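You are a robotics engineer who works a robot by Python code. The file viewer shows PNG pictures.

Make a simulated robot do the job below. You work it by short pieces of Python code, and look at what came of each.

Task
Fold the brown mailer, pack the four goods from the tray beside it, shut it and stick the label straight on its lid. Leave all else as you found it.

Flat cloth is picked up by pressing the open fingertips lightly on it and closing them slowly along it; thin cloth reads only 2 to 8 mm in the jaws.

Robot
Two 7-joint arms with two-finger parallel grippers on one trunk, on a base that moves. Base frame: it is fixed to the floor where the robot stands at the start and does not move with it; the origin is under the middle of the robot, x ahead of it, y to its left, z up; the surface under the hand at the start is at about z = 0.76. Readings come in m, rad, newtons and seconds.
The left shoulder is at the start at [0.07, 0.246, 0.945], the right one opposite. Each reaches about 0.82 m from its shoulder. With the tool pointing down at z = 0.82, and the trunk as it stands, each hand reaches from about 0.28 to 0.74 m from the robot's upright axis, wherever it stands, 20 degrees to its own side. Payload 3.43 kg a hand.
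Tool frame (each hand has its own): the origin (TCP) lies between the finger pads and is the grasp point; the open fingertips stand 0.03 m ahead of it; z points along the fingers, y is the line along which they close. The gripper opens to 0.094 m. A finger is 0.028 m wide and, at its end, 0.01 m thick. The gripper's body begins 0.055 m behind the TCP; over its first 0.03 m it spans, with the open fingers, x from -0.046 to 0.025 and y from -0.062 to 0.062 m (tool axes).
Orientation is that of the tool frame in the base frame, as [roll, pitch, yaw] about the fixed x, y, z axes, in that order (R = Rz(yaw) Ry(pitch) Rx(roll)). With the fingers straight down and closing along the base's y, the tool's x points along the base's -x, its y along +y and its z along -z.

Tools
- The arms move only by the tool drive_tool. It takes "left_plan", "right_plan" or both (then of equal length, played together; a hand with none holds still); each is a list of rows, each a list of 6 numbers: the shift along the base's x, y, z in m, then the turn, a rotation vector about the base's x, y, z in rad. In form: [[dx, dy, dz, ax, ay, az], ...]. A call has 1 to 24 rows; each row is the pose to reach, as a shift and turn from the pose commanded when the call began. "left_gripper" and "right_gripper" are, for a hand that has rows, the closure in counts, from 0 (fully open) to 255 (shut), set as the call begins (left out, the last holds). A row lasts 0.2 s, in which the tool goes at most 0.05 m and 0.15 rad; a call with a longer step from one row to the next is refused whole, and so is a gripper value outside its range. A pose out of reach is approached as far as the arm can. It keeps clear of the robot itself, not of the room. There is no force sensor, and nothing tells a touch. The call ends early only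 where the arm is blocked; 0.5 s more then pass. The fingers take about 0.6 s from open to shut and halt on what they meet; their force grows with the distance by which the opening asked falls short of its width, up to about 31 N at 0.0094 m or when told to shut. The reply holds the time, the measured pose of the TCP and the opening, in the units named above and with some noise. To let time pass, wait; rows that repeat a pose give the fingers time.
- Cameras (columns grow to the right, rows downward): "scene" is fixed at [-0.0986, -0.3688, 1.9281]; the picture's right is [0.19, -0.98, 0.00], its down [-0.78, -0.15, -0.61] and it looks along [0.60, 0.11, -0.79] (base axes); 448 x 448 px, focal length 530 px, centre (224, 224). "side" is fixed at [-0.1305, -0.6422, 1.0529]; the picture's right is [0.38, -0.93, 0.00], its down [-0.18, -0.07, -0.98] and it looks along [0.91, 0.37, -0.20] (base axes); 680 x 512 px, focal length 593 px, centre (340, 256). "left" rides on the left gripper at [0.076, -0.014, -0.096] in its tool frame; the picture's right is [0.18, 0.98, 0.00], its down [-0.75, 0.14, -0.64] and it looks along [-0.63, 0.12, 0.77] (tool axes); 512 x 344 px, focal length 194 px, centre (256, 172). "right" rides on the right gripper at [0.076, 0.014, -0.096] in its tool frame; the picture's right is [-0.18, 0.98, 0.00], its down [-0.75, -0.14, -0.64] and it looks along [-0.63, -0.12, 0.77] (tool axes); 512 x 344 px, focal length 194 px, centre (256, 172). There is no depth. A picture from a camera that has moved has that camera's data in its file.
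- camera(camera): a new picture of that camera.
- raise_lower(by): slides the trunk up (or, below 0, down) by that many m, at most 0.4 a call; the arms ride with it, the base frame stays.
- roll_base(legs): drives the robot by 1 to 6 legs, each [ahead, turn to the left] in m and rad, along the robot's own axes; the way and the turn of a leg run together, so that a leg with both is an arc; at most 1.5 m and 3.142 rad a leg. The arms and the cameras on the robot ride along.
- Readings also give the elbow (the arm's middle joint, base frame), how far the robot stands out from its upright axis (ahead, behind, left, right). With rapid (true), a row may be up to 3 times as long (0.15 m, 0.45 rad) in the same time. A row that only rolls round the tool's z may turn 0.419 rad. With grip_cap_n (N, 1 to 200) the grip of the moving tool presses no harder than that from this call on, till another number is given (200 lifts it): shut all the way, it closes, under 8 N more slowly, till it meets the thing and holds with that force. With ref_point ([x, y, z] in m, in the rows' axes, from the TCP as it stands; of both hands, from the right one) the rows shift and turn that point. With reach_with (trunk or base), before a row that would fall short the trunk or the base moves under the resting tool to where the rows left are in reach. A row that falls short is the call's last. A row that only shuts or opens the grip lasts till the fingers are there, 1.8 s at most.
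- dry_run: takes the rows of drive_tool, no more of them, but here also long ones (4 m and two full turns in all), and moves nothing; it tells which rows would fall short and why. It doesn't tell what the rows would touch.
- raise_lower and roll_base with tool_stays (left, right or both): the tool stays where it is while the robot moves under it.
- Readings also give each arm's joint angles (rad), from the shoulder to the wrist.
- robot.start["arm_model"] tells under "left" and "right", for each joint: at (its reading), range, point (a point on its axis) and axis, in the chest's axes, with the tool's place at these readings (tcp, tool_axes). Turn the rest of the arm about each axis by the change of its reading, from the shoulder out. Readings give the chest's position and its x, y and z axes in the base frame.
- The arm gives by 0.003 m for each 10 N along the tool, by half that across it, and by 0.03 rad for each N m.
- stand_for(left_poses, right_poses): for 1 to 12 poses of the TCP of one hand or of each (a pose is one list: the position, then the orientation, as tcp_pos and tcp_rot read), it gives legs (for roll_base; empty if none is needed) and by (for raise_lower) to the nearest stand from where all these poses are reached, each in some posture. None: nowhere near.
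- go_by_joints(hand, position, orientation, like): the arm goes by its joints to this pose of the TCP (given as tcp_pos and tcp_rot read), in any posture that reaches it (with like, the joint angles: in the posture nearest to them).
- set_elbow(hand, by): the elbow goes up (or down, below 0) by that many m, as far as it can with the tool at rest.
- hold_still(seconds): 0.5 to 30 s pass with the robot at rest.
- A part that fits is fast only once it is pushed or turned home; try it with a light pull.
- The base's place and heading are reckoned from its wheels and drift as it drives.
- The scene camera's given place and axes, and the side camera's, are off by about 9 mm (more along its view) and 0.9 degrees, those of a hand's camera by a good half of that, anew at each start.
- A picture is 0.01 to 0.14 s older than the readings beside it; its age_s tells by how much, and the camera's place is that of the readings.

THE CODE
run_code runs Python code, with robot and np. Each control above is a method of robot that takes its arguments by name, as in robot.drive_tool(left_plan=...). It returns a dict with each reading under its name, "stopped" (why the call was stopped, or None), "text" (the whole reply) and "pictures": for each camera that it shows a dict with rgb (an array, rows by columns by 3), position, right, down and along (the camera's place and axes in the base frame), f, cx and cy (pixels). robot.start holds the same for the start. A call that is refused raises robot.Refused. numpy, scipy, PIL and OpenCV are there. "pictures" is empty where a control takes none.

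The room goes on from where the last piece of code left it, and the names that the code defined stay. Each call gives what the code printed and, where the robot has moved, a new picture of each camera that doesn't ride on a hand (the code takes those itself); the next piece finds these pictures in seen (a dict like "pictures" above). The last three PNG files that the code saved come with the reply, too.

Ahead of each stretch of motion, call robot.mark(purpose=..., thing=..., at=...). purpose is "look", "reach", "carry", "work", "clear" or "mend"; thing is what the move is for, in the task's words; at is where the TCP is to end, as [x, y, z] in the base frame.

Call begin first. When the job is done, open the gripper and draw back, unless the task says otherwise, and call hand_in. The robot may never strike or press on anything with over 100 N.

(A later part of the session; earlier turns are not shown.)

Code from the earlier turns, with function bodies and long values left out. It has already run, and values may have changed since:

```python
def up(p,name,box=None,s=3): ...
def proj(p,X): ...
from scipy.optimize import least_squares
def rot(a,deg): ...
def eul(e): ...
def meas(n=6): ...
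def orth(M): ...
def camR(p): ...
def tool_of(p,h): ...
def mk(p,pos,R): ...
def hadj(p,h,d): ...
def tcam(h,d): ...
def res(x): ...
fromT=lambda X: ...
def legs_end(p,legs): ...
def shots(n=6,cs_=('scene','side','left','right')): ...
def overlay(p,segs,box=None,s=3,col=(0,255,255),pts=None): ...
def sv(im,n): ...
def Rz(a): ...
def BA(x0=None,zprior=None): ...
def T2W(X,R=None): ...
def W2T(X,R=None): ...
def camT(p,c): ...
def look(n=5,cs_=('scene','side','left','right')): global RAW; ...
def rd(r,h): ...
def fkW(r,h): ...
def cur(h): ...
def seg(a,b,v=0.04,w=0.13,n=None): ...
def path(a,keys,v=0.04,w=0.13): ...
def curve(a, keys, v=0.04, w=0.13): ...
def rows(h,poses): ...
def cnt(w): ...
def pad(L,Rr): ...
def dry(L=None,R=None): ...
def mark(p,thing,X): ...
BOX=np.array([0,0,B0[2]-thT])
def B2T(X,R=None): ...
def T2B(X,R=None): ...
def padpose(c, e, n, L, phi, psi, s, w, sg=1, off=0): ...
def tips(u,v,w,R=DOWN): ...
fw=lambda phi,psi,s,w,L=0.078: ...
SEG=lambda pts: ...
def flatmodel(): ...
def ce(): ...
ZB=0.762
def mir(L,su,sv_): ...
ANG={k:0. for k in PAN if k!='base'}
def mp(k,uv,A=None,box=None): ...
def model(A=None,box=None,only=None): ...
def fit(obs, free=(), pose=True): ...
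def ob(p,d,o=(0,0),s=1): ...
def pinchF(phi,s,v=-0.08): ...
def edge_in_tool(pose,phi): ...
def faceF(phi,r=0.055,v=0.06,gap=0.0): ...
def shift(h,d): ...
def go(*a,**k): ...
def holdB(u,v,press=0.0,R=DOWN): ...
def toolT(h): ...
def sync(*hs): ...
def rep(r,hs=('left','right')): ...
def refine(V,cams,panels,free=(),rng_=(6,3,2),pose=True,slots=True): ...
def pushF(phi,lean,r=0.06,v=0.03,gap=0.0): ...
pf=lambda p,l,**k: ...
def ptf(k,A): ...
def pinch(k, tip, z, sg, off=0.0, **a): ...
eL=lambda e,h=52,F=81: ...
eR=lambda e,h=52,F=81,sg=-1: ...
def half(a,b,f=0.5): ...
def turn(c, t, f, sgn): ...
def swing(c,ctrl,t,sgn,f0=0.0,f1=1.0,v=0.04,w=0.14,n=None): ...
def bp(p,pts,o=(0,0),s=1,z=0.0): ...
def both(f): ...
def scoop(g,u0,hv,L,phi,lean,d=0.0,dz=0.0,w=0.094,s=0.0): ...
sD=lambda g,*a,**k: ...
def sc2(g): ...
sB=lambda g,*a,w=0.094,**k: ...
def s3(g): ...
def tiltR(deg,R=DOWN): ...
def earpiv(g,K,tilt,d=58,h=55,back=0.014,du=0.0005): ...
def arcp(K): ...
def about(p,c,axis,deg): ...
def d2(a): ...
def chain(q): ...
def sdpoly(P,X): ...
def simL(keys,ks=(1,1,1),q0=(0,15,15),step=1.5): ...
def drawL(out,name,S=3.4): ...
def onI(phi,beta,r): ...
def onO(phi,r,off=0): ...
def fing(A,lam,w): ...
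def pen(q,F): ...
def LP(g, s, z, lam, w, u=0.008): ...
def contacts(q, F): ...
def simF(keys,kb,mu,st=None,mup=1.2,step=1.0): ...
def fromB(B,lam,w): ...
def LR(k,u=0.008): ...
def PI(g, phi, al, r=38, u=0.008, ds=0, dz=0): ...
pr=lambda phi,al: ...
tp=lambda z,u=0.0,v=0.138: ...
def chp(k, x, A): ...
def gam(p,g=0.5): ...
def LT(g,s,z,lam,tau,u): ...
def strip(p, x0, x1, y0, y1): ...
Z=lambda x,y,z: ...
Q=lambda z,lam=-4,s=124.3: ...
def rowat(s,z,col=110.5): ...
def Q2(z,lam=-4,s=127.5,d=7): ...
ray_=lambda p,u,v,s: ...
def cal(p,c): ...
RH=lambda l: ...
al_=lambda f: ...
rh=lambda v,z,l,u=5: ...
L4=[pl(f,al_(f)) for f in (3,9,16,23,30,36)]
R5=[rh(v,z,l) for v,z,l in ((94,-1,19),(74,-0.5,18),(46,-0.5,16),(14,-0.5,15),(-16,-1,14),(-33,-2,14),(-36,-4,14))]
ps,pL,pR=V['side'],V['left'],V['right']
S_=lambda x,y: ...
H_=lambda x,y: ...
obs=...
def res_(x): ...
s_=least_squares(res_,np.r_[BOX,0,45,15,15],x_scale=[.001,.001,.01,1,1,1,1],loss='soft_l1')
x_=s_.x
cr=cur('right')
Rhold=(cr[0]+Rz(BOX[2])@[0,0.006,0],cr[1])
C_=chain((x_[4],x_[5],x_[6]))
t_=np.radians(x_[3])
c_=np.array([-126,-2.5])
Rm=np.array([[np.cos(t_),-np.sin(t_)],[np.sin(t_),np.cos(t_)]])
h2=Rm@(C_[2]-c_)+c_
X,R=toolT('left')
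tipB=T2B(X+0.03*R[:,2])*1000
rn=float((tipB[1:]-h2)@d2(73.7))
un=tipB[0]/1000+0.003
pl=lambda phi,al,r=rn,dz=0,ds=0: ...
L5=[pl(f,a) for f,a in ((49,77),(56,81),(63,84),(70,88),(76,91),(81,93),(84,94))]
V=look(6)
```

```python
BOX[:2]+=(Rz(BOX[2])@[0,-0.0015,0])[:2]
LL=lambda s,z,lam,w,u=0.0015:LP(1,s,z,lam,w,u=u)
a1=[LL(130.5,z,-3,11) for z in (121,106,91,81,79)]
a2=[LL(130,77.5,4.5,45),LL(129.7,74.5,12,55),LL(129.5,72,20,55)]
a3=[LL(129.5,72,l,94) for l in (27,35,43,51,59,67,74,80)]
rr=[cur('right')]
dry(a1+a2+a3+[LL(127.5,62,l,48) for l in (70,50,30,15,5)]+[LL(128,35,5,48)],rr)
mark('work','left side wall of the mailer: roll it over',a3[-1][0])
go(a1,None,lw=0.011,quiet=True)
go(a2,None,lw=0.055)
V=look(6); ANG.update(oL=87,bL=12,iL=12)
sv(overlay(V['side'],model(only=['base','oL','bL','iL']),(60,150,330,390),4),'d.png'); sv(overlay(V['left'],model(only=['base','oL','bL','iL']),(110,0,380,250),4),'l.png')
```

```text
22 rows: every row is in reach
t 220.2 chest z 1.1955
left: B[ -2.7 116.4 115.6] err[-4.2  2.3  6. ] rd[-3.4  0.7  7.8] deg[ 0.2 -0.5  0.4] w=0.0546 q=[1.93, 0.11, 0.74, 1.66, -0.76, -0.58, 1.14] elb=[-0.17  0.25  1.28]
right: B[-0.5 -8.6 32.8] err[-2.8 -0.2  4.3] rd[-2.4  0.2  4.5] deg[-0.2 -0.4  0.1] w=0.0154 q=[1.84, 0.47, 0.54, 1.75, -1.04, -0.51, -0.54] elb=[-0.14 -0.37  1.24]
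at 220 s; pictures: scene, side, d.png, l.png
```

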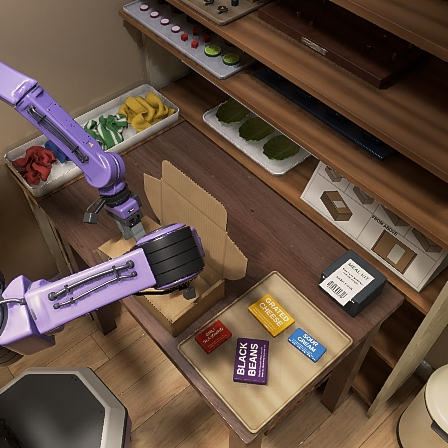

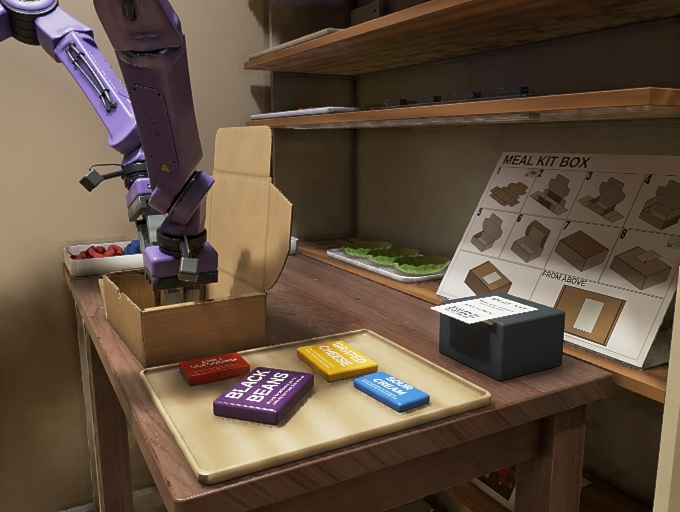

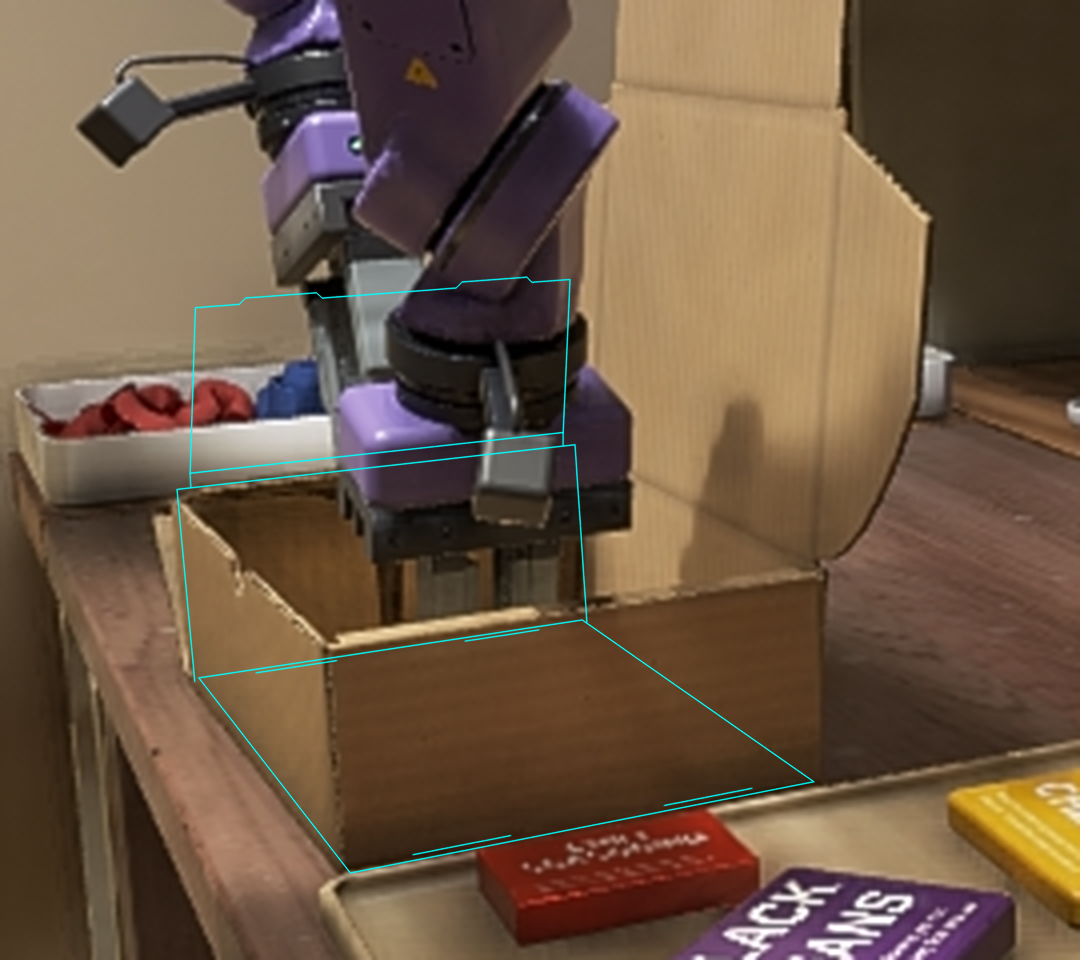

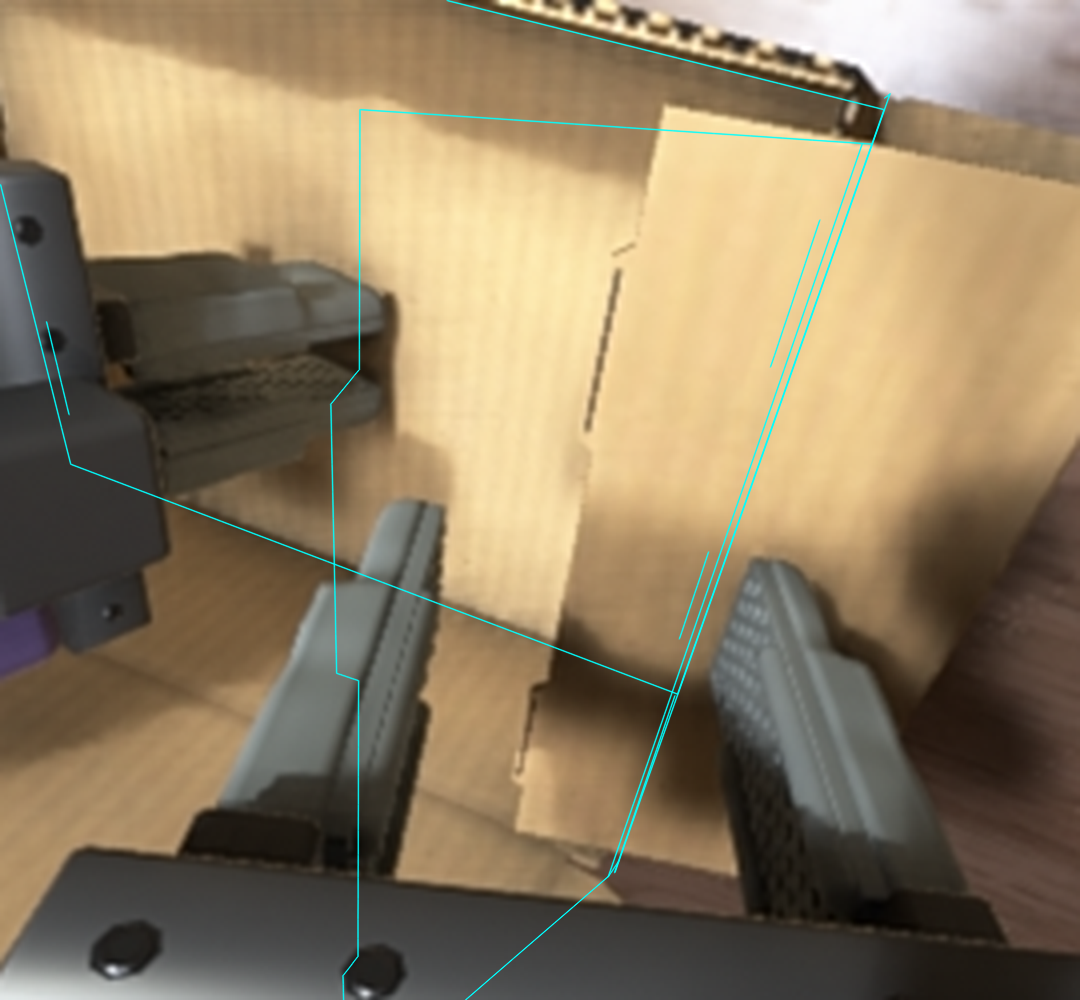

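```python
up(V['left'],'l.png',None,2.2)
fit(ob(V['left'],{('iL',(-74.6,286)):(665,105),('iL',(74.6,286)):(517,828)},(109.6,-0.4),4)+ob(V['side'],{('oL',(-82.3,204)):(155,517)},(59.6,149.6),4),free=['oL','iL'],pose=False) if False else None
ANG.update(oL=55,bL=60,iL=60)
O_=ob(V['left'],{('iL',(-74.6,286)):(665,105),('iL',(74.6,286)):(517,828)},(109.6,-0.4),4)+ob(V['side'],{('oL',(-82.3,204)):(155,517)},(59.6,149.6),4)
def res_(x):
    A=dict(ANG); A.update(oL=x[0],bL=x[1],iL=x[1]); return np.concatenate([proj(p_,mp(*f,A)[0])-uv for p_,f,uv in O_])
s_=least_squares(res_,[55,60]); print(s_.x,s_.fun.round(1)); ANG.update(oL=s_.x[0],bL=s_.x[1],iL=s_.x[1]); print(chain((s_.x[0],s_.x[1],s_.x[1])).round(1))
sv(overlay(V['left'],model(only=['base','oL','bL','iL','eFL','eKL']),None,2.2),'c.png')
```

```text
[50.28999564 58.06268034] [-0.4  2.7  0.1 -0.4  1.4 -1.6]
[[124.5  -1.2]
 [175.5  60.2]
 [173.6  66. ]
 [100.2  83.7]]
at 220 s; pictures: l.png, c.png
```

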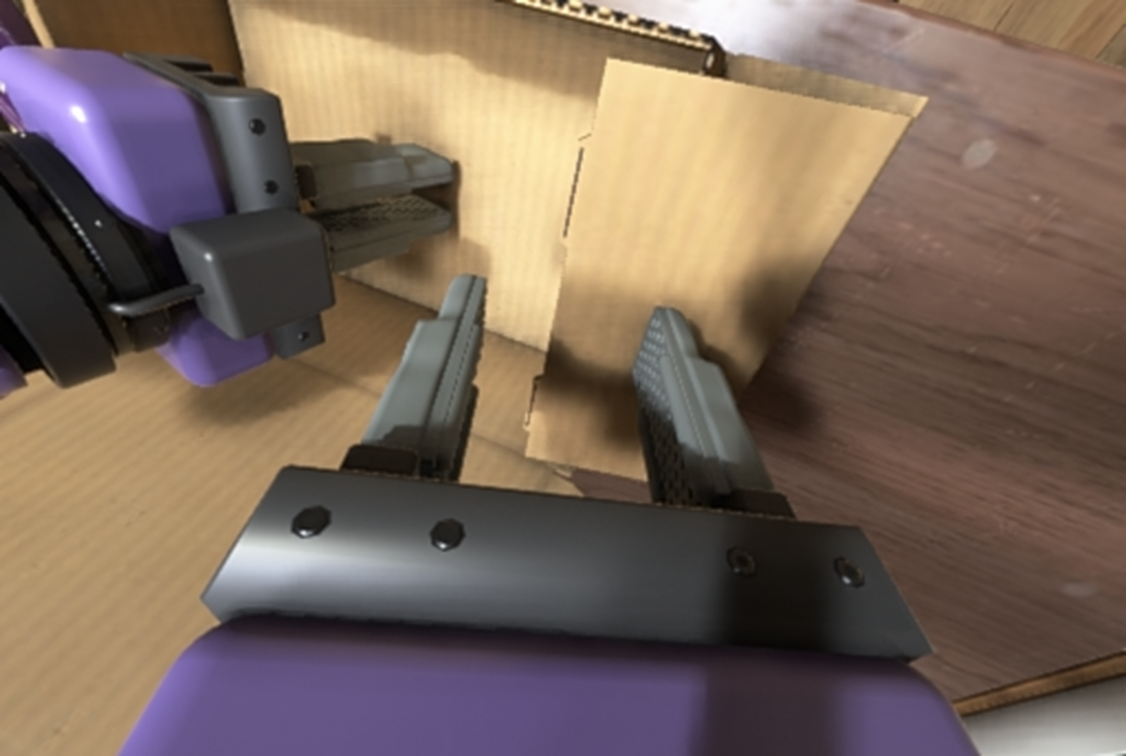

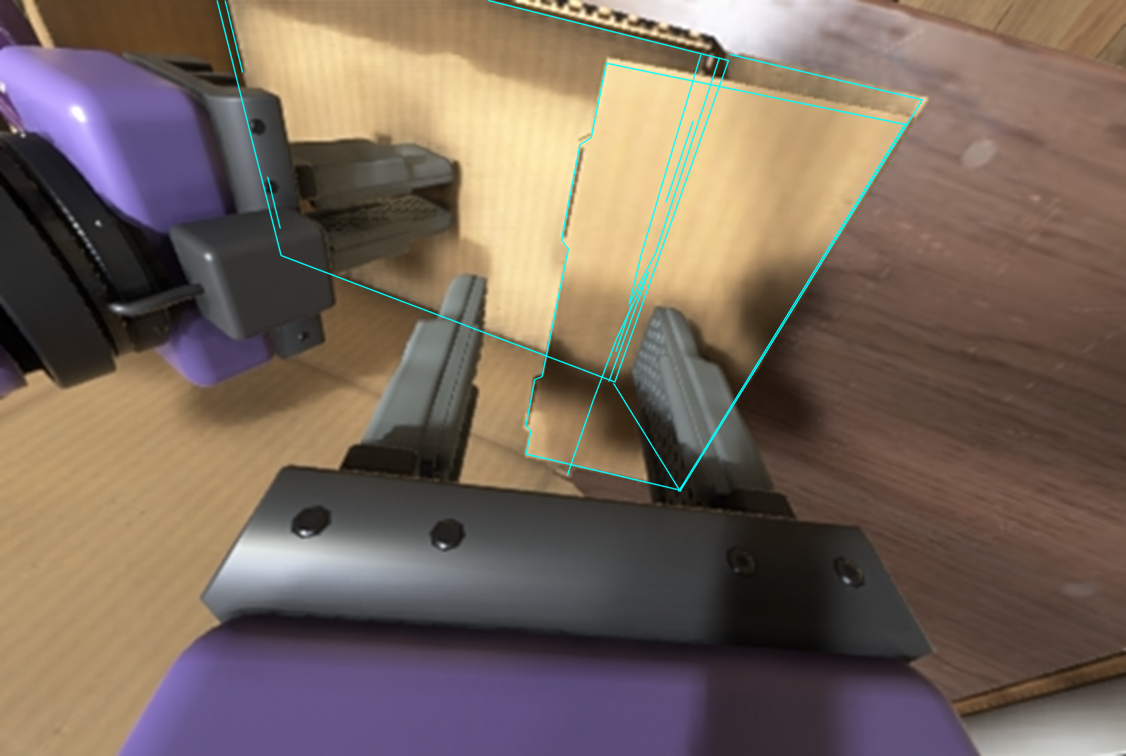

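```python
ks_=[(133,81,27),(139,93,35),(150,102,43),(164,108,51),(181,110,59),(199,107,66),(212,96,71),(217,75,72),(216,50,72),(212,31,72)]
Lr=[LL(s,z,l,55) for s,z,l in ks_]
dry(Lr,None)
mark('mend','left side wall of the mailer',Lr[-1][0])
go(Lr,None)
V=look(6); ANG.update(oL=38,bL=28,iL=28)
sv(overlay(V['side'],model(only=['base','oL','bL','iL']),(60,150,330,390),4),'d.png'); sv(overlay(V['left'],model(only=['base','oL','bL','iL']),None,2.2),'l.png'); sv(overlay(V['scene'],model(only=['base','oL','bL','iL']),(60,150,240,330),5),'s.png')
```

```text
10 rows: every row is in reach
t 223.4 chest z 1.1959
left: B[ -2.3 229.9  65.1] err[-3.7 -2.3 -1.3] rd[-2.9 -1.  -0.8] deg[-0.   0.  -0.1] w=0.0549 q=[0.94, 0.83, 1.53, 1.47, -0.09, -0.91, -0.2] elb=[-0.28  0.42  1.06]
right: B[-0.5 -8.6 32.8] err[-2.8 -0.2  4.3] rd[-2.2  0.2  4.5] deg[-0.2 -0.2  0.1] w=0.0154 q=[1.84, 0.47, 0.54, 1.75, -1.03, -0.52, -0.55] elb=[-0.14 -0.37  1.24]
at 223 s; pictures: scene, side, d.png, l.png, s.png
```

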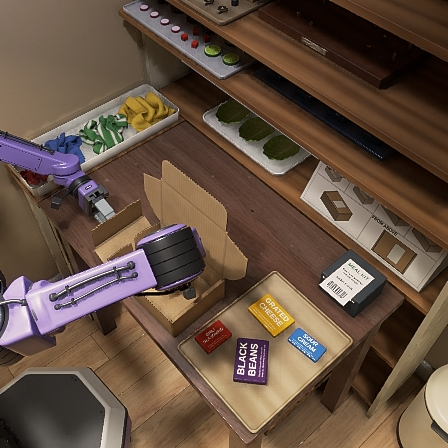

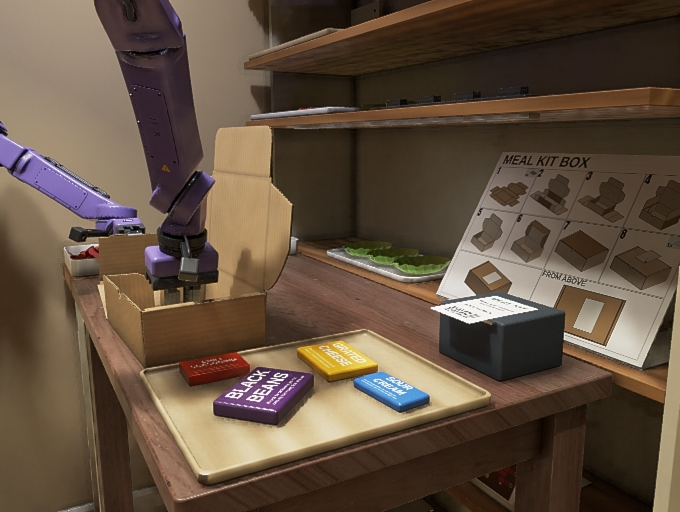

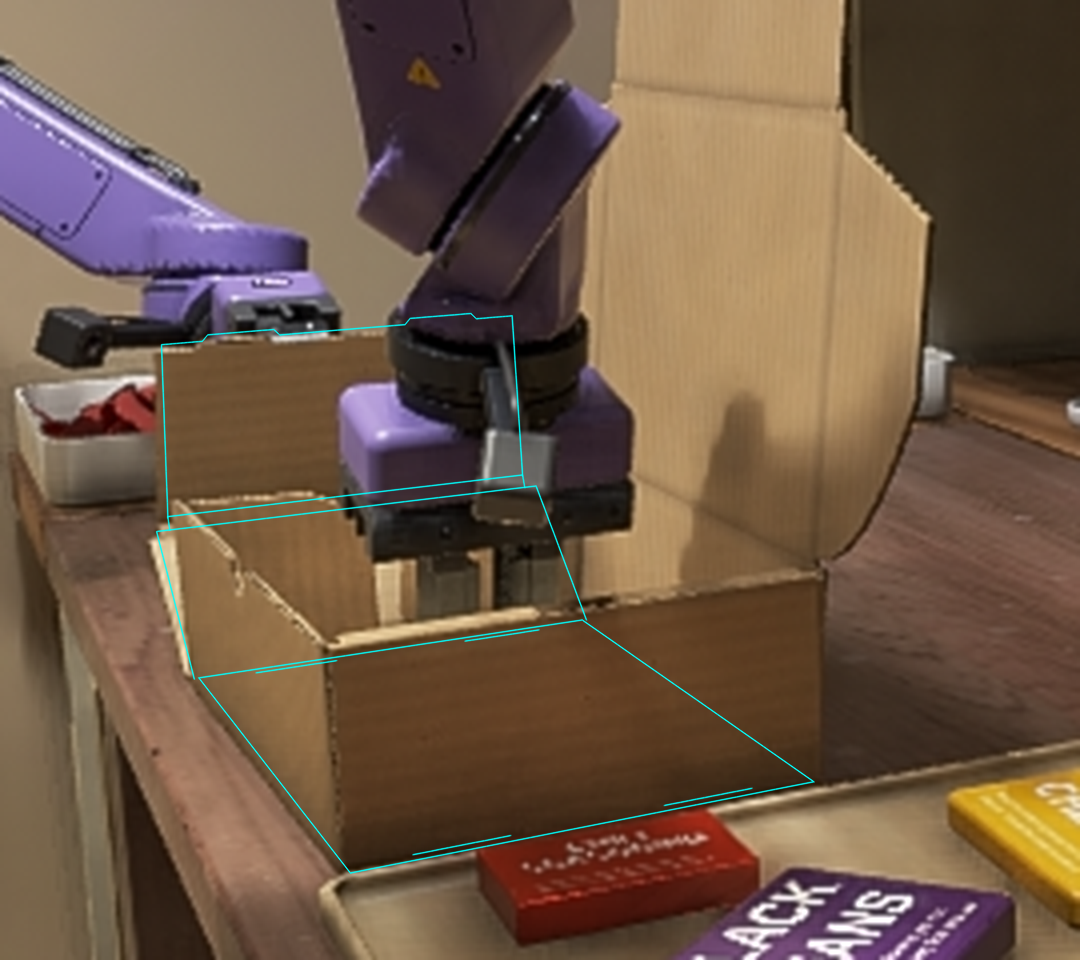

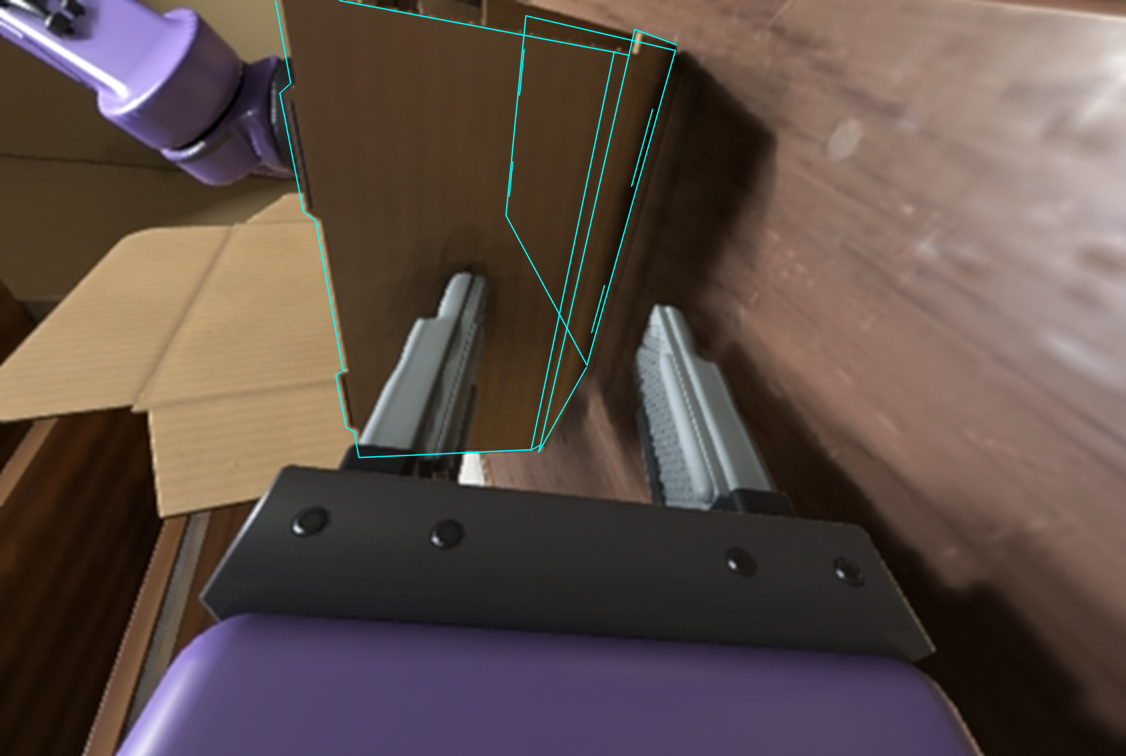

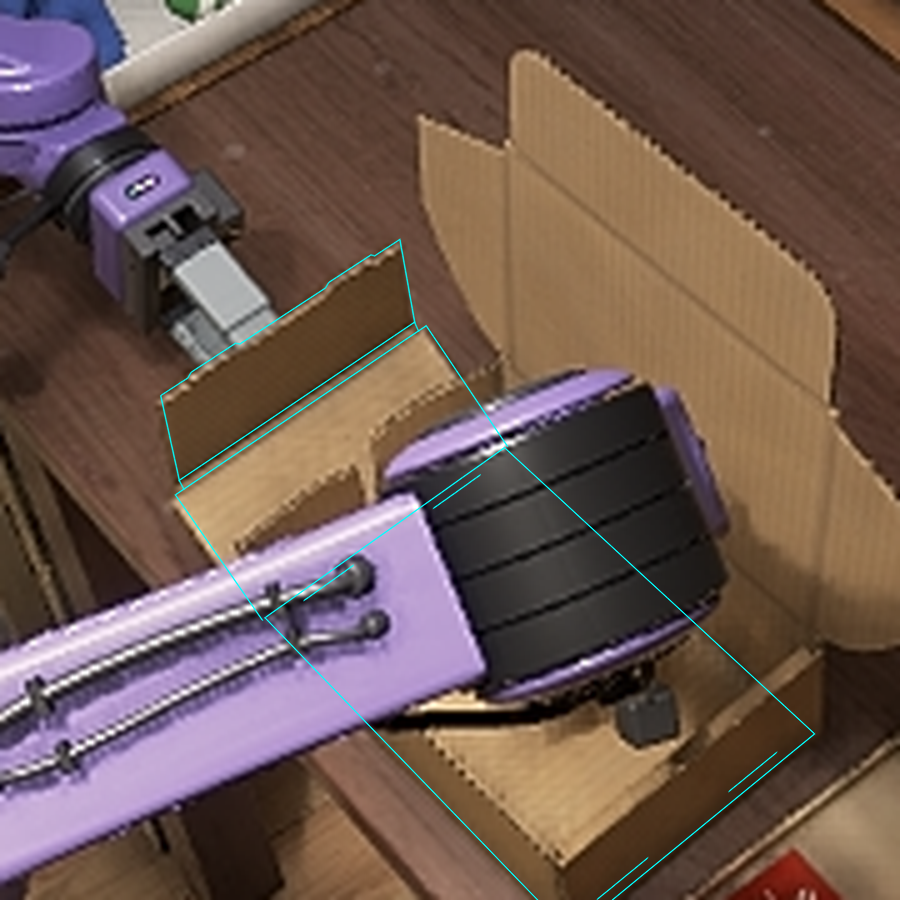

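```python
ks_=[(198,30.5,72,55),(186,33,72,55),(*onO(39,66),73,55),(*onO(45,65),72,55),(*onO(52,64),70,55),(*onO(60,64),66,55),(*onO(68,64),60,55),(*onO(75,64),54,55),(*onO(81,64),48,55),(*onO(86,64),41,55),(*onO(88,64),34,55)]
out,st=simF([(210,30,72,55)]+ks_,0.45,0.35,(np.array([37,28,28.]),np.array([77,61,61.]),None),step=2)
for s,qq,p_ in out: print('  ',s.round(0),qq.round(0),'al',round(qq.sum()),'tip',chain(qq)[3].round(0))
Lr=[LL(k[0]+1.5,k[1]+0.5,k[2],k[3]) for k in ks_]
mark('work','left side wall of the mailer',Lr[-1][0])
go(Lr,None)
V=look(6); ANG.update(oL=out[-1][1][0],bL=out[-1][1][1],iL=out[-1][1][2])
sv(overlay(V['side'],model(only=['base','oL','bL','iL']),(60,150,330,390),4),'d.png'); sv(overlay(V['left'],model(only=['base','oL','bL','iL']),None,2.2),'l.png')
```

```text
[198.  30.  72.  55.] [40. 33. 33.] al 106 tip [166. 129.]
   [186.  33.  72.  55.] [45. 39. 37.] al 120 tip [144. 126.]
   [177.  39.  73.  55.] [52. 36. 34.] al 122 tip [134. 132.]
   [171.  44.  72.  55.] [52. 38. 36.] al 126 tip [129. 129.]
   [165.  48.  70.  55.] [54. 40. 38.] al 131 tip [122. 126.]
   [158.  54.  66.  55.] [60. 38. 38.] al 135 tip [110. 127.]
   [150.  58.  60.  55.] [68. 37. 37.] al 141 tip [ 94. 126.]
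   [142.  60.  54.  55.] [75. 36. 36.] al 147 tip [ 80. 123.]
   [136.  62.  48.  55.] [81. 37. 36.] al 153 tip [ 67. 117.]
   [130.  63.  41.  55.] [86. 38. 36.] al 160 tip [ 56. 109.]
   [128.  63.  34.  55.] [88. 41. 39.] al 168 tip [50. 99.]
t 226.8 chest z 1.1963
left: B[ -1.3 124.6 104.6] err[-2.9  1.   1.2] rd[-1.  -1.4  1.3] deg[0.1 0.2 0.3] w=0.0549 q=[1.81, 0.29, 0.77, 1.68, -0.6, -0.4, 0.73] elb=[-0.17  0.3   1.24]
right: B[ 0.2 -8.8 34.1] err[-2.1 -0.5  5.6] rd[-2.2  0.2  4.5] deg[-0.3 -0.2 -0.1] w=0.0154 q=[1.84, 0.47, 0.54, 1.75, -1.03, -0.52, -0.55] elb=[-0.14 -0.38  1.24]
at 227 s; pictures: scene, side, d.png, l.png
```

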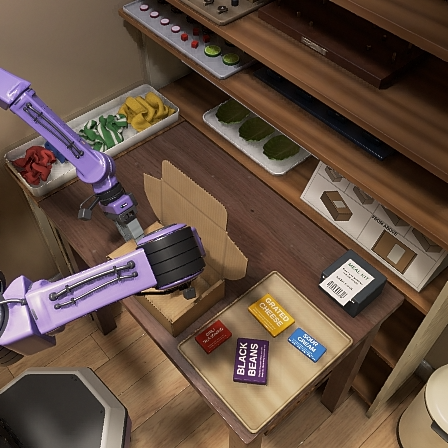

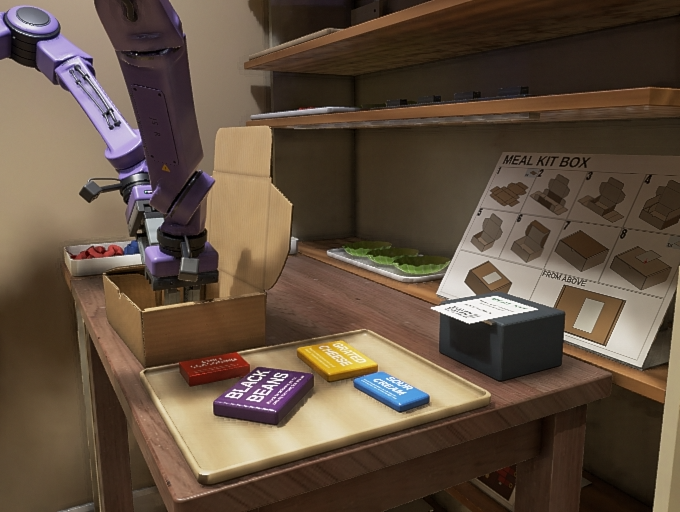

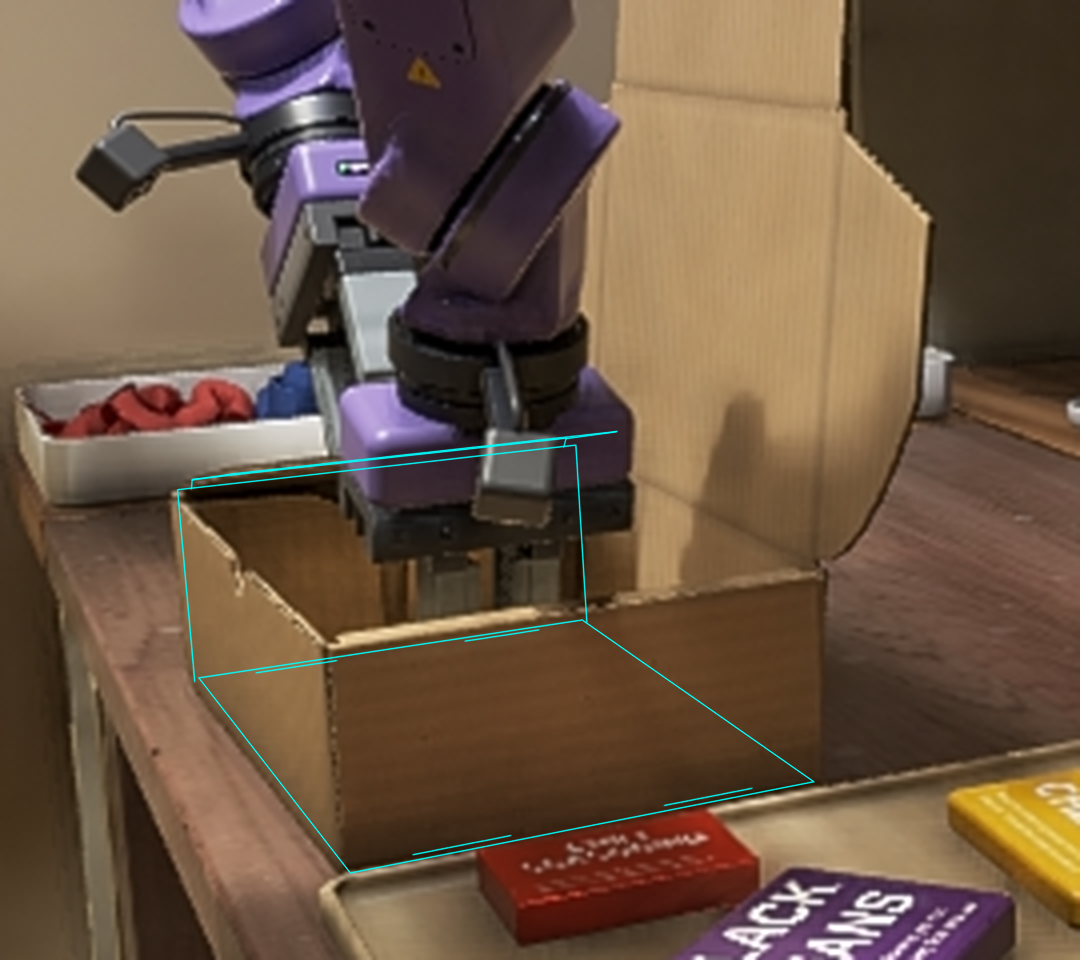

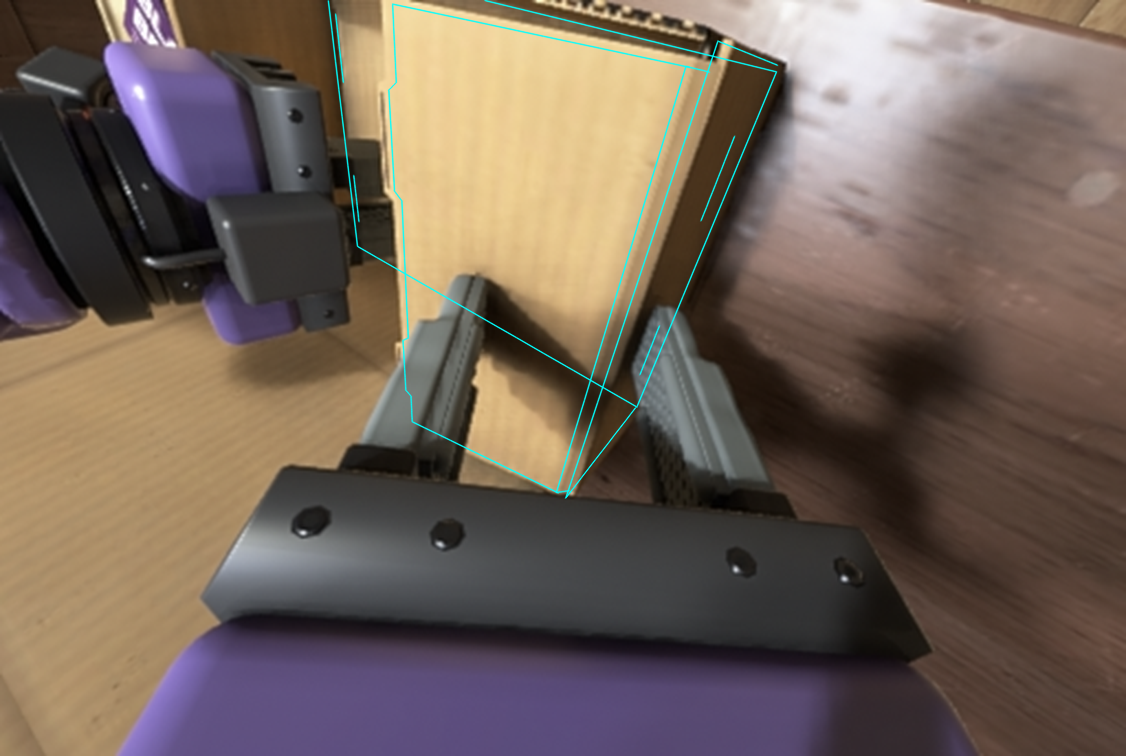

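```python
ks_=[(127.3,63.5,27,48),(126.8,63,20,48),(126.5,62,13,48),(126.5,59,8,48),(126.5,53,6,48)]
go([LL(*k) for k in ks_],None,lw=0.048)
V=look(6); ANG.update(oL=89.5,bL=62,iL=66)
sv(overlay(V['left'],model(only=['base','oL','bL','iL']),(130,0,400,240),4),'l.png'); up(V['side'],'d.png',(80,230,200,340),8)
```

```text
t 228.1 chest z 1.1963
left: B[ -2.9 106.4  87.8] err[-4.4  0.5  2.5] rd[-2.2 -0.8  2.6] deg[ 0.3 -0.2  0.1] w=0.0485 q=[2.0, -0.23, 0.56, 1.49, -0.45, -0.67, 1.13] elb=[-0.18  0.15  1.29]
right: B[ 0.1 -8.8 34.1] err[-2.2 -0.5  5.6] rd[-2.2  0.2  4.5] deg[-0.3 -0.3 -0.1] w=0.0154 q=[1.84, 0.47, 0.54, 1.75, -1.03, -0.52, -0.55] elb=[-0.14 -0.38  1.24]
at 228 s; pictures: scene, side, l.png, d.png
```

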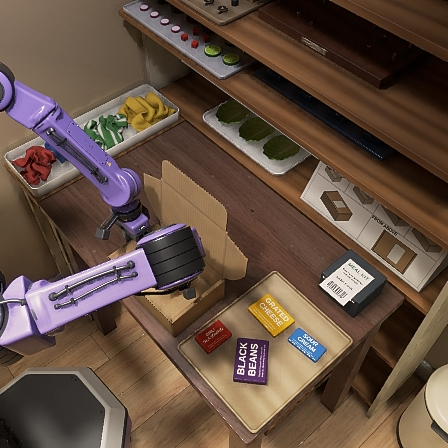

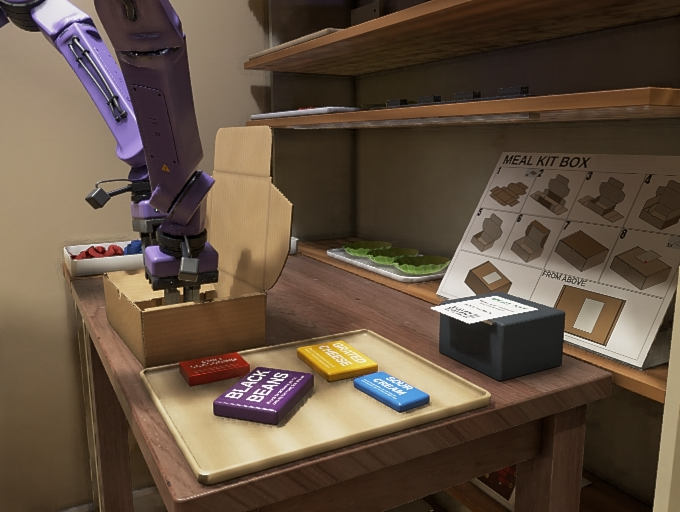

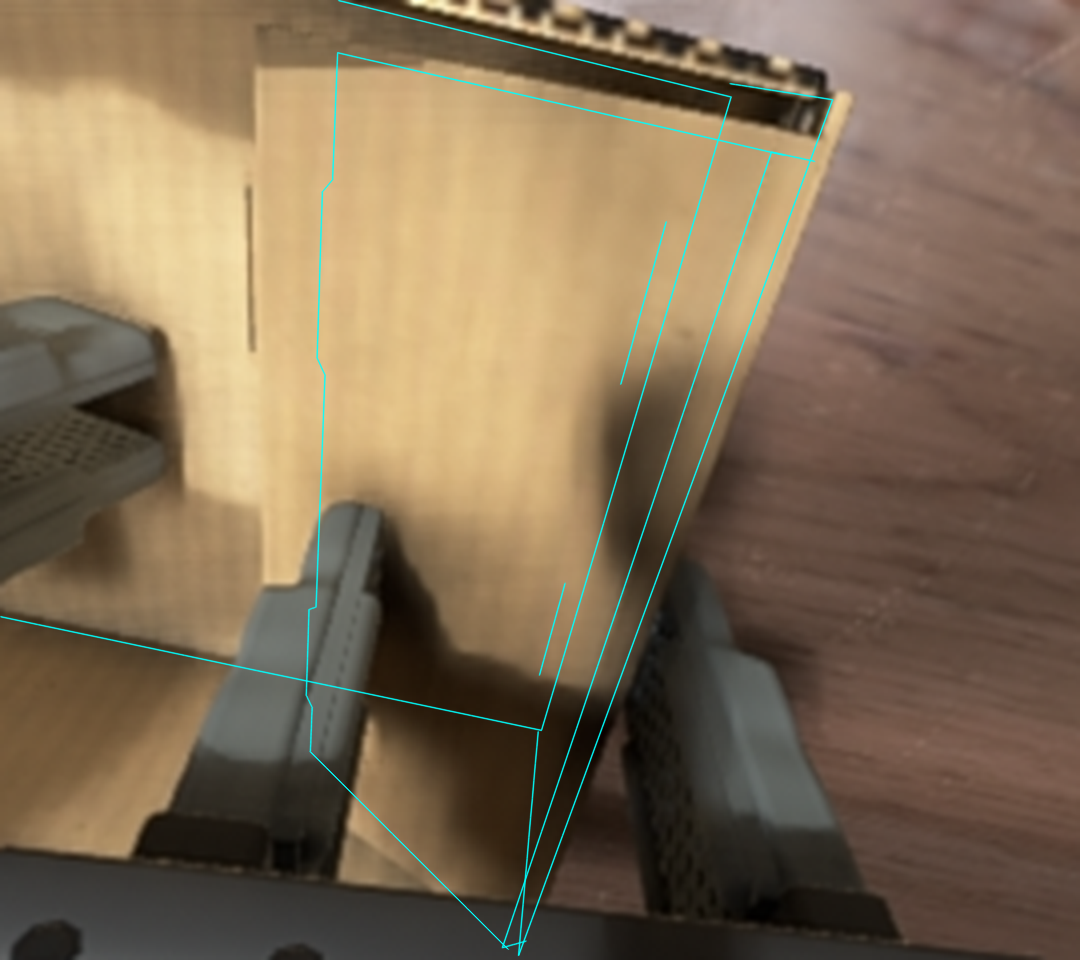

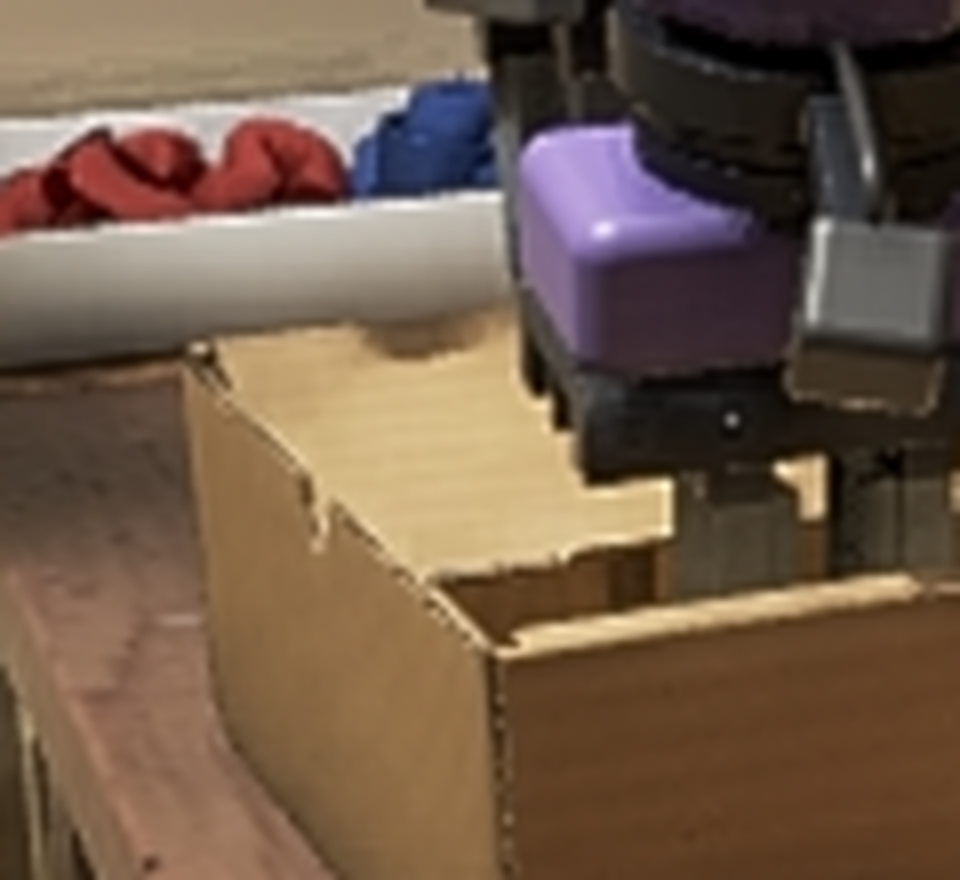

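```python
V=look(20,('side',)); ps=V['side']
def strip2(p,x0,x1,y0,y1,sl):
    g=p['rgb'].astype(float).mean(2); prof=np.mean([np.interp(np.arange(y0,y1,0.25)+sl*(x-x0),np.arange(g.shape[0]),g[:,x]) for x in range(x0,x1)],0)
    d=np.gradient(prof); y=np.arange(y0,y1,0.25); a,b=d.argmax(),d.argmin()
    c=lambda i,s:(y[i-5:i+6]*np.maximum(s*d[i-5:i+6],0)).sum()/np.maximum(s*d[i-5:i+6],0).sum()
    return round(c(a,1),2),round(c(b,-1),2),round(c(b,-1)-c(a,1),2)
a_=proj(ps,B2T([-0.08,-0.125,0.08])); b_=proj(ps,B2T([0.08,-0.125,0.08])); sl=(b_[1]-a_[1])/(b_[0]-a_[0]); print(a_,b_,sl)
print(strip2(ps,150,160,303,316,sl),strip2(ps,170,180,301,314,sl))
for tau in (0,10,20,30):
    ci=np.array([124.5,78.6])+6.1*np.array([-np.cos(np.radians(tau)),np.sin(np.radians(tau))])
    top=min(rowat(ci[0]+1.25*np.cos(t),ci[1]+1.25*np.sin(t),155) for t in np.linspace(0,np.pi,40))
    print(tau,round(rowat(125.75,78.6,155)-top,2))
up(ps,'d.png',(130,280,280,330),7)
```

```text
[143.79208253 307.89453855] [261.60348667 290.71745039] -0.14580157395882049
(np.float64(307.26), np.float64(310.49), np.float64(3.22)) (np.float64(304.32), np.float64(307.44), np.float64(3.12))
0 2.57
10 3.36
20 4.09
30 4.73
at 228 s; pictures: d.png
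```

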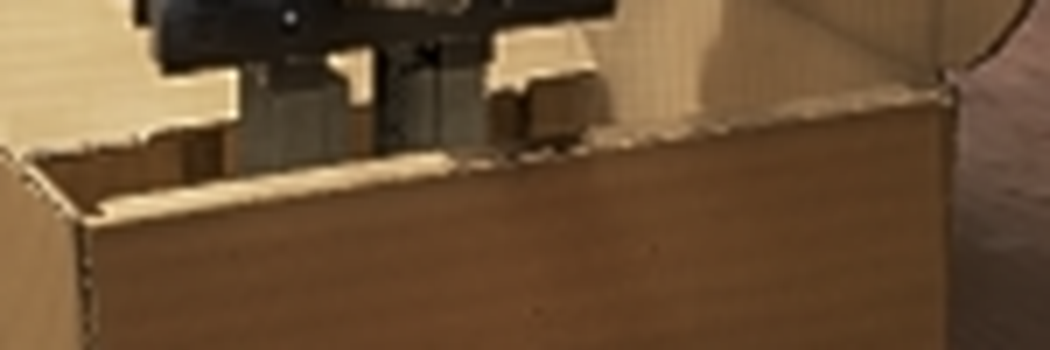

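```python
def QL(dz,lam=-4,s=126.0):
    X,R=LT(1,s,17,lam,25,-0.044); return (X+[0,0,dz/1000],R)
b1=[LL(*k) for k in [(126.8,46,5,48),(128.5,40,5,48),(132,34,4,48)]]
b2=[b1[-1]]+curve(b1[-1],[(LT(1,121,30,0,10,-0.015)),QL(9,-3.5,125.5)],v=0.015,w=0.11)+[QL(3,-4,125.5)]
print([(T2B(p[0])*1000).round(1).tolist() for p in b2])
dry(b1+b2+[QL(-21)],[cur('right')])
mark('work','left side wall of the mailer: press its tabs home',QL(-21)[0])
go(b1,None,quiet=True)
go(b2,None,lw=0.030)
V=look(6); ANG.update(oL=89.5,bL=80,iL=92)
sv(overlay(V['left'],model(only=['base']),(180,60,330,240),6),'l.png'); up(V['side'],'d.png',(80,130,300,340),5)
```

```text
[[1.5, 110.2, 65.6], [-4.3, 114.7, 62.8], [-10.5, 118.2, 60.2], [-17.2, 120.7, 57.7], [-24.1, 122.5, 55.4], [-31.3, 123.7, 53.1], [-31.4, 123.4, 47.1]]
11 rows: every row is in reach
t 231.3 chest z 1.1946
left: B[-33.7 118.7  53.2] err[-2.2 -4.8  6.1] rd[-0.5 -6.4  4.6] deg[-0.7 -0.4  0.3] w=0.0319 q=[1.68, -0.24, 0.61, 1.1, -0.13, -1.34, 1.12] elb=[-0.16  0.15  1.2 ]
right: B[-0.7 -9.3 32.7] err[-3.  -0.9  4.2] rd[-2.8  0.1  4.5] deg[-0.  -0.4  0.1] w=0.0157 q=[1.84, 0.47, 0.54, 1.75, -1.03, -0.51, -0.55] elb=[-0.14 -0.37  1.24]
at 231 s; pictures: scene, side, l.png, d.png
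```

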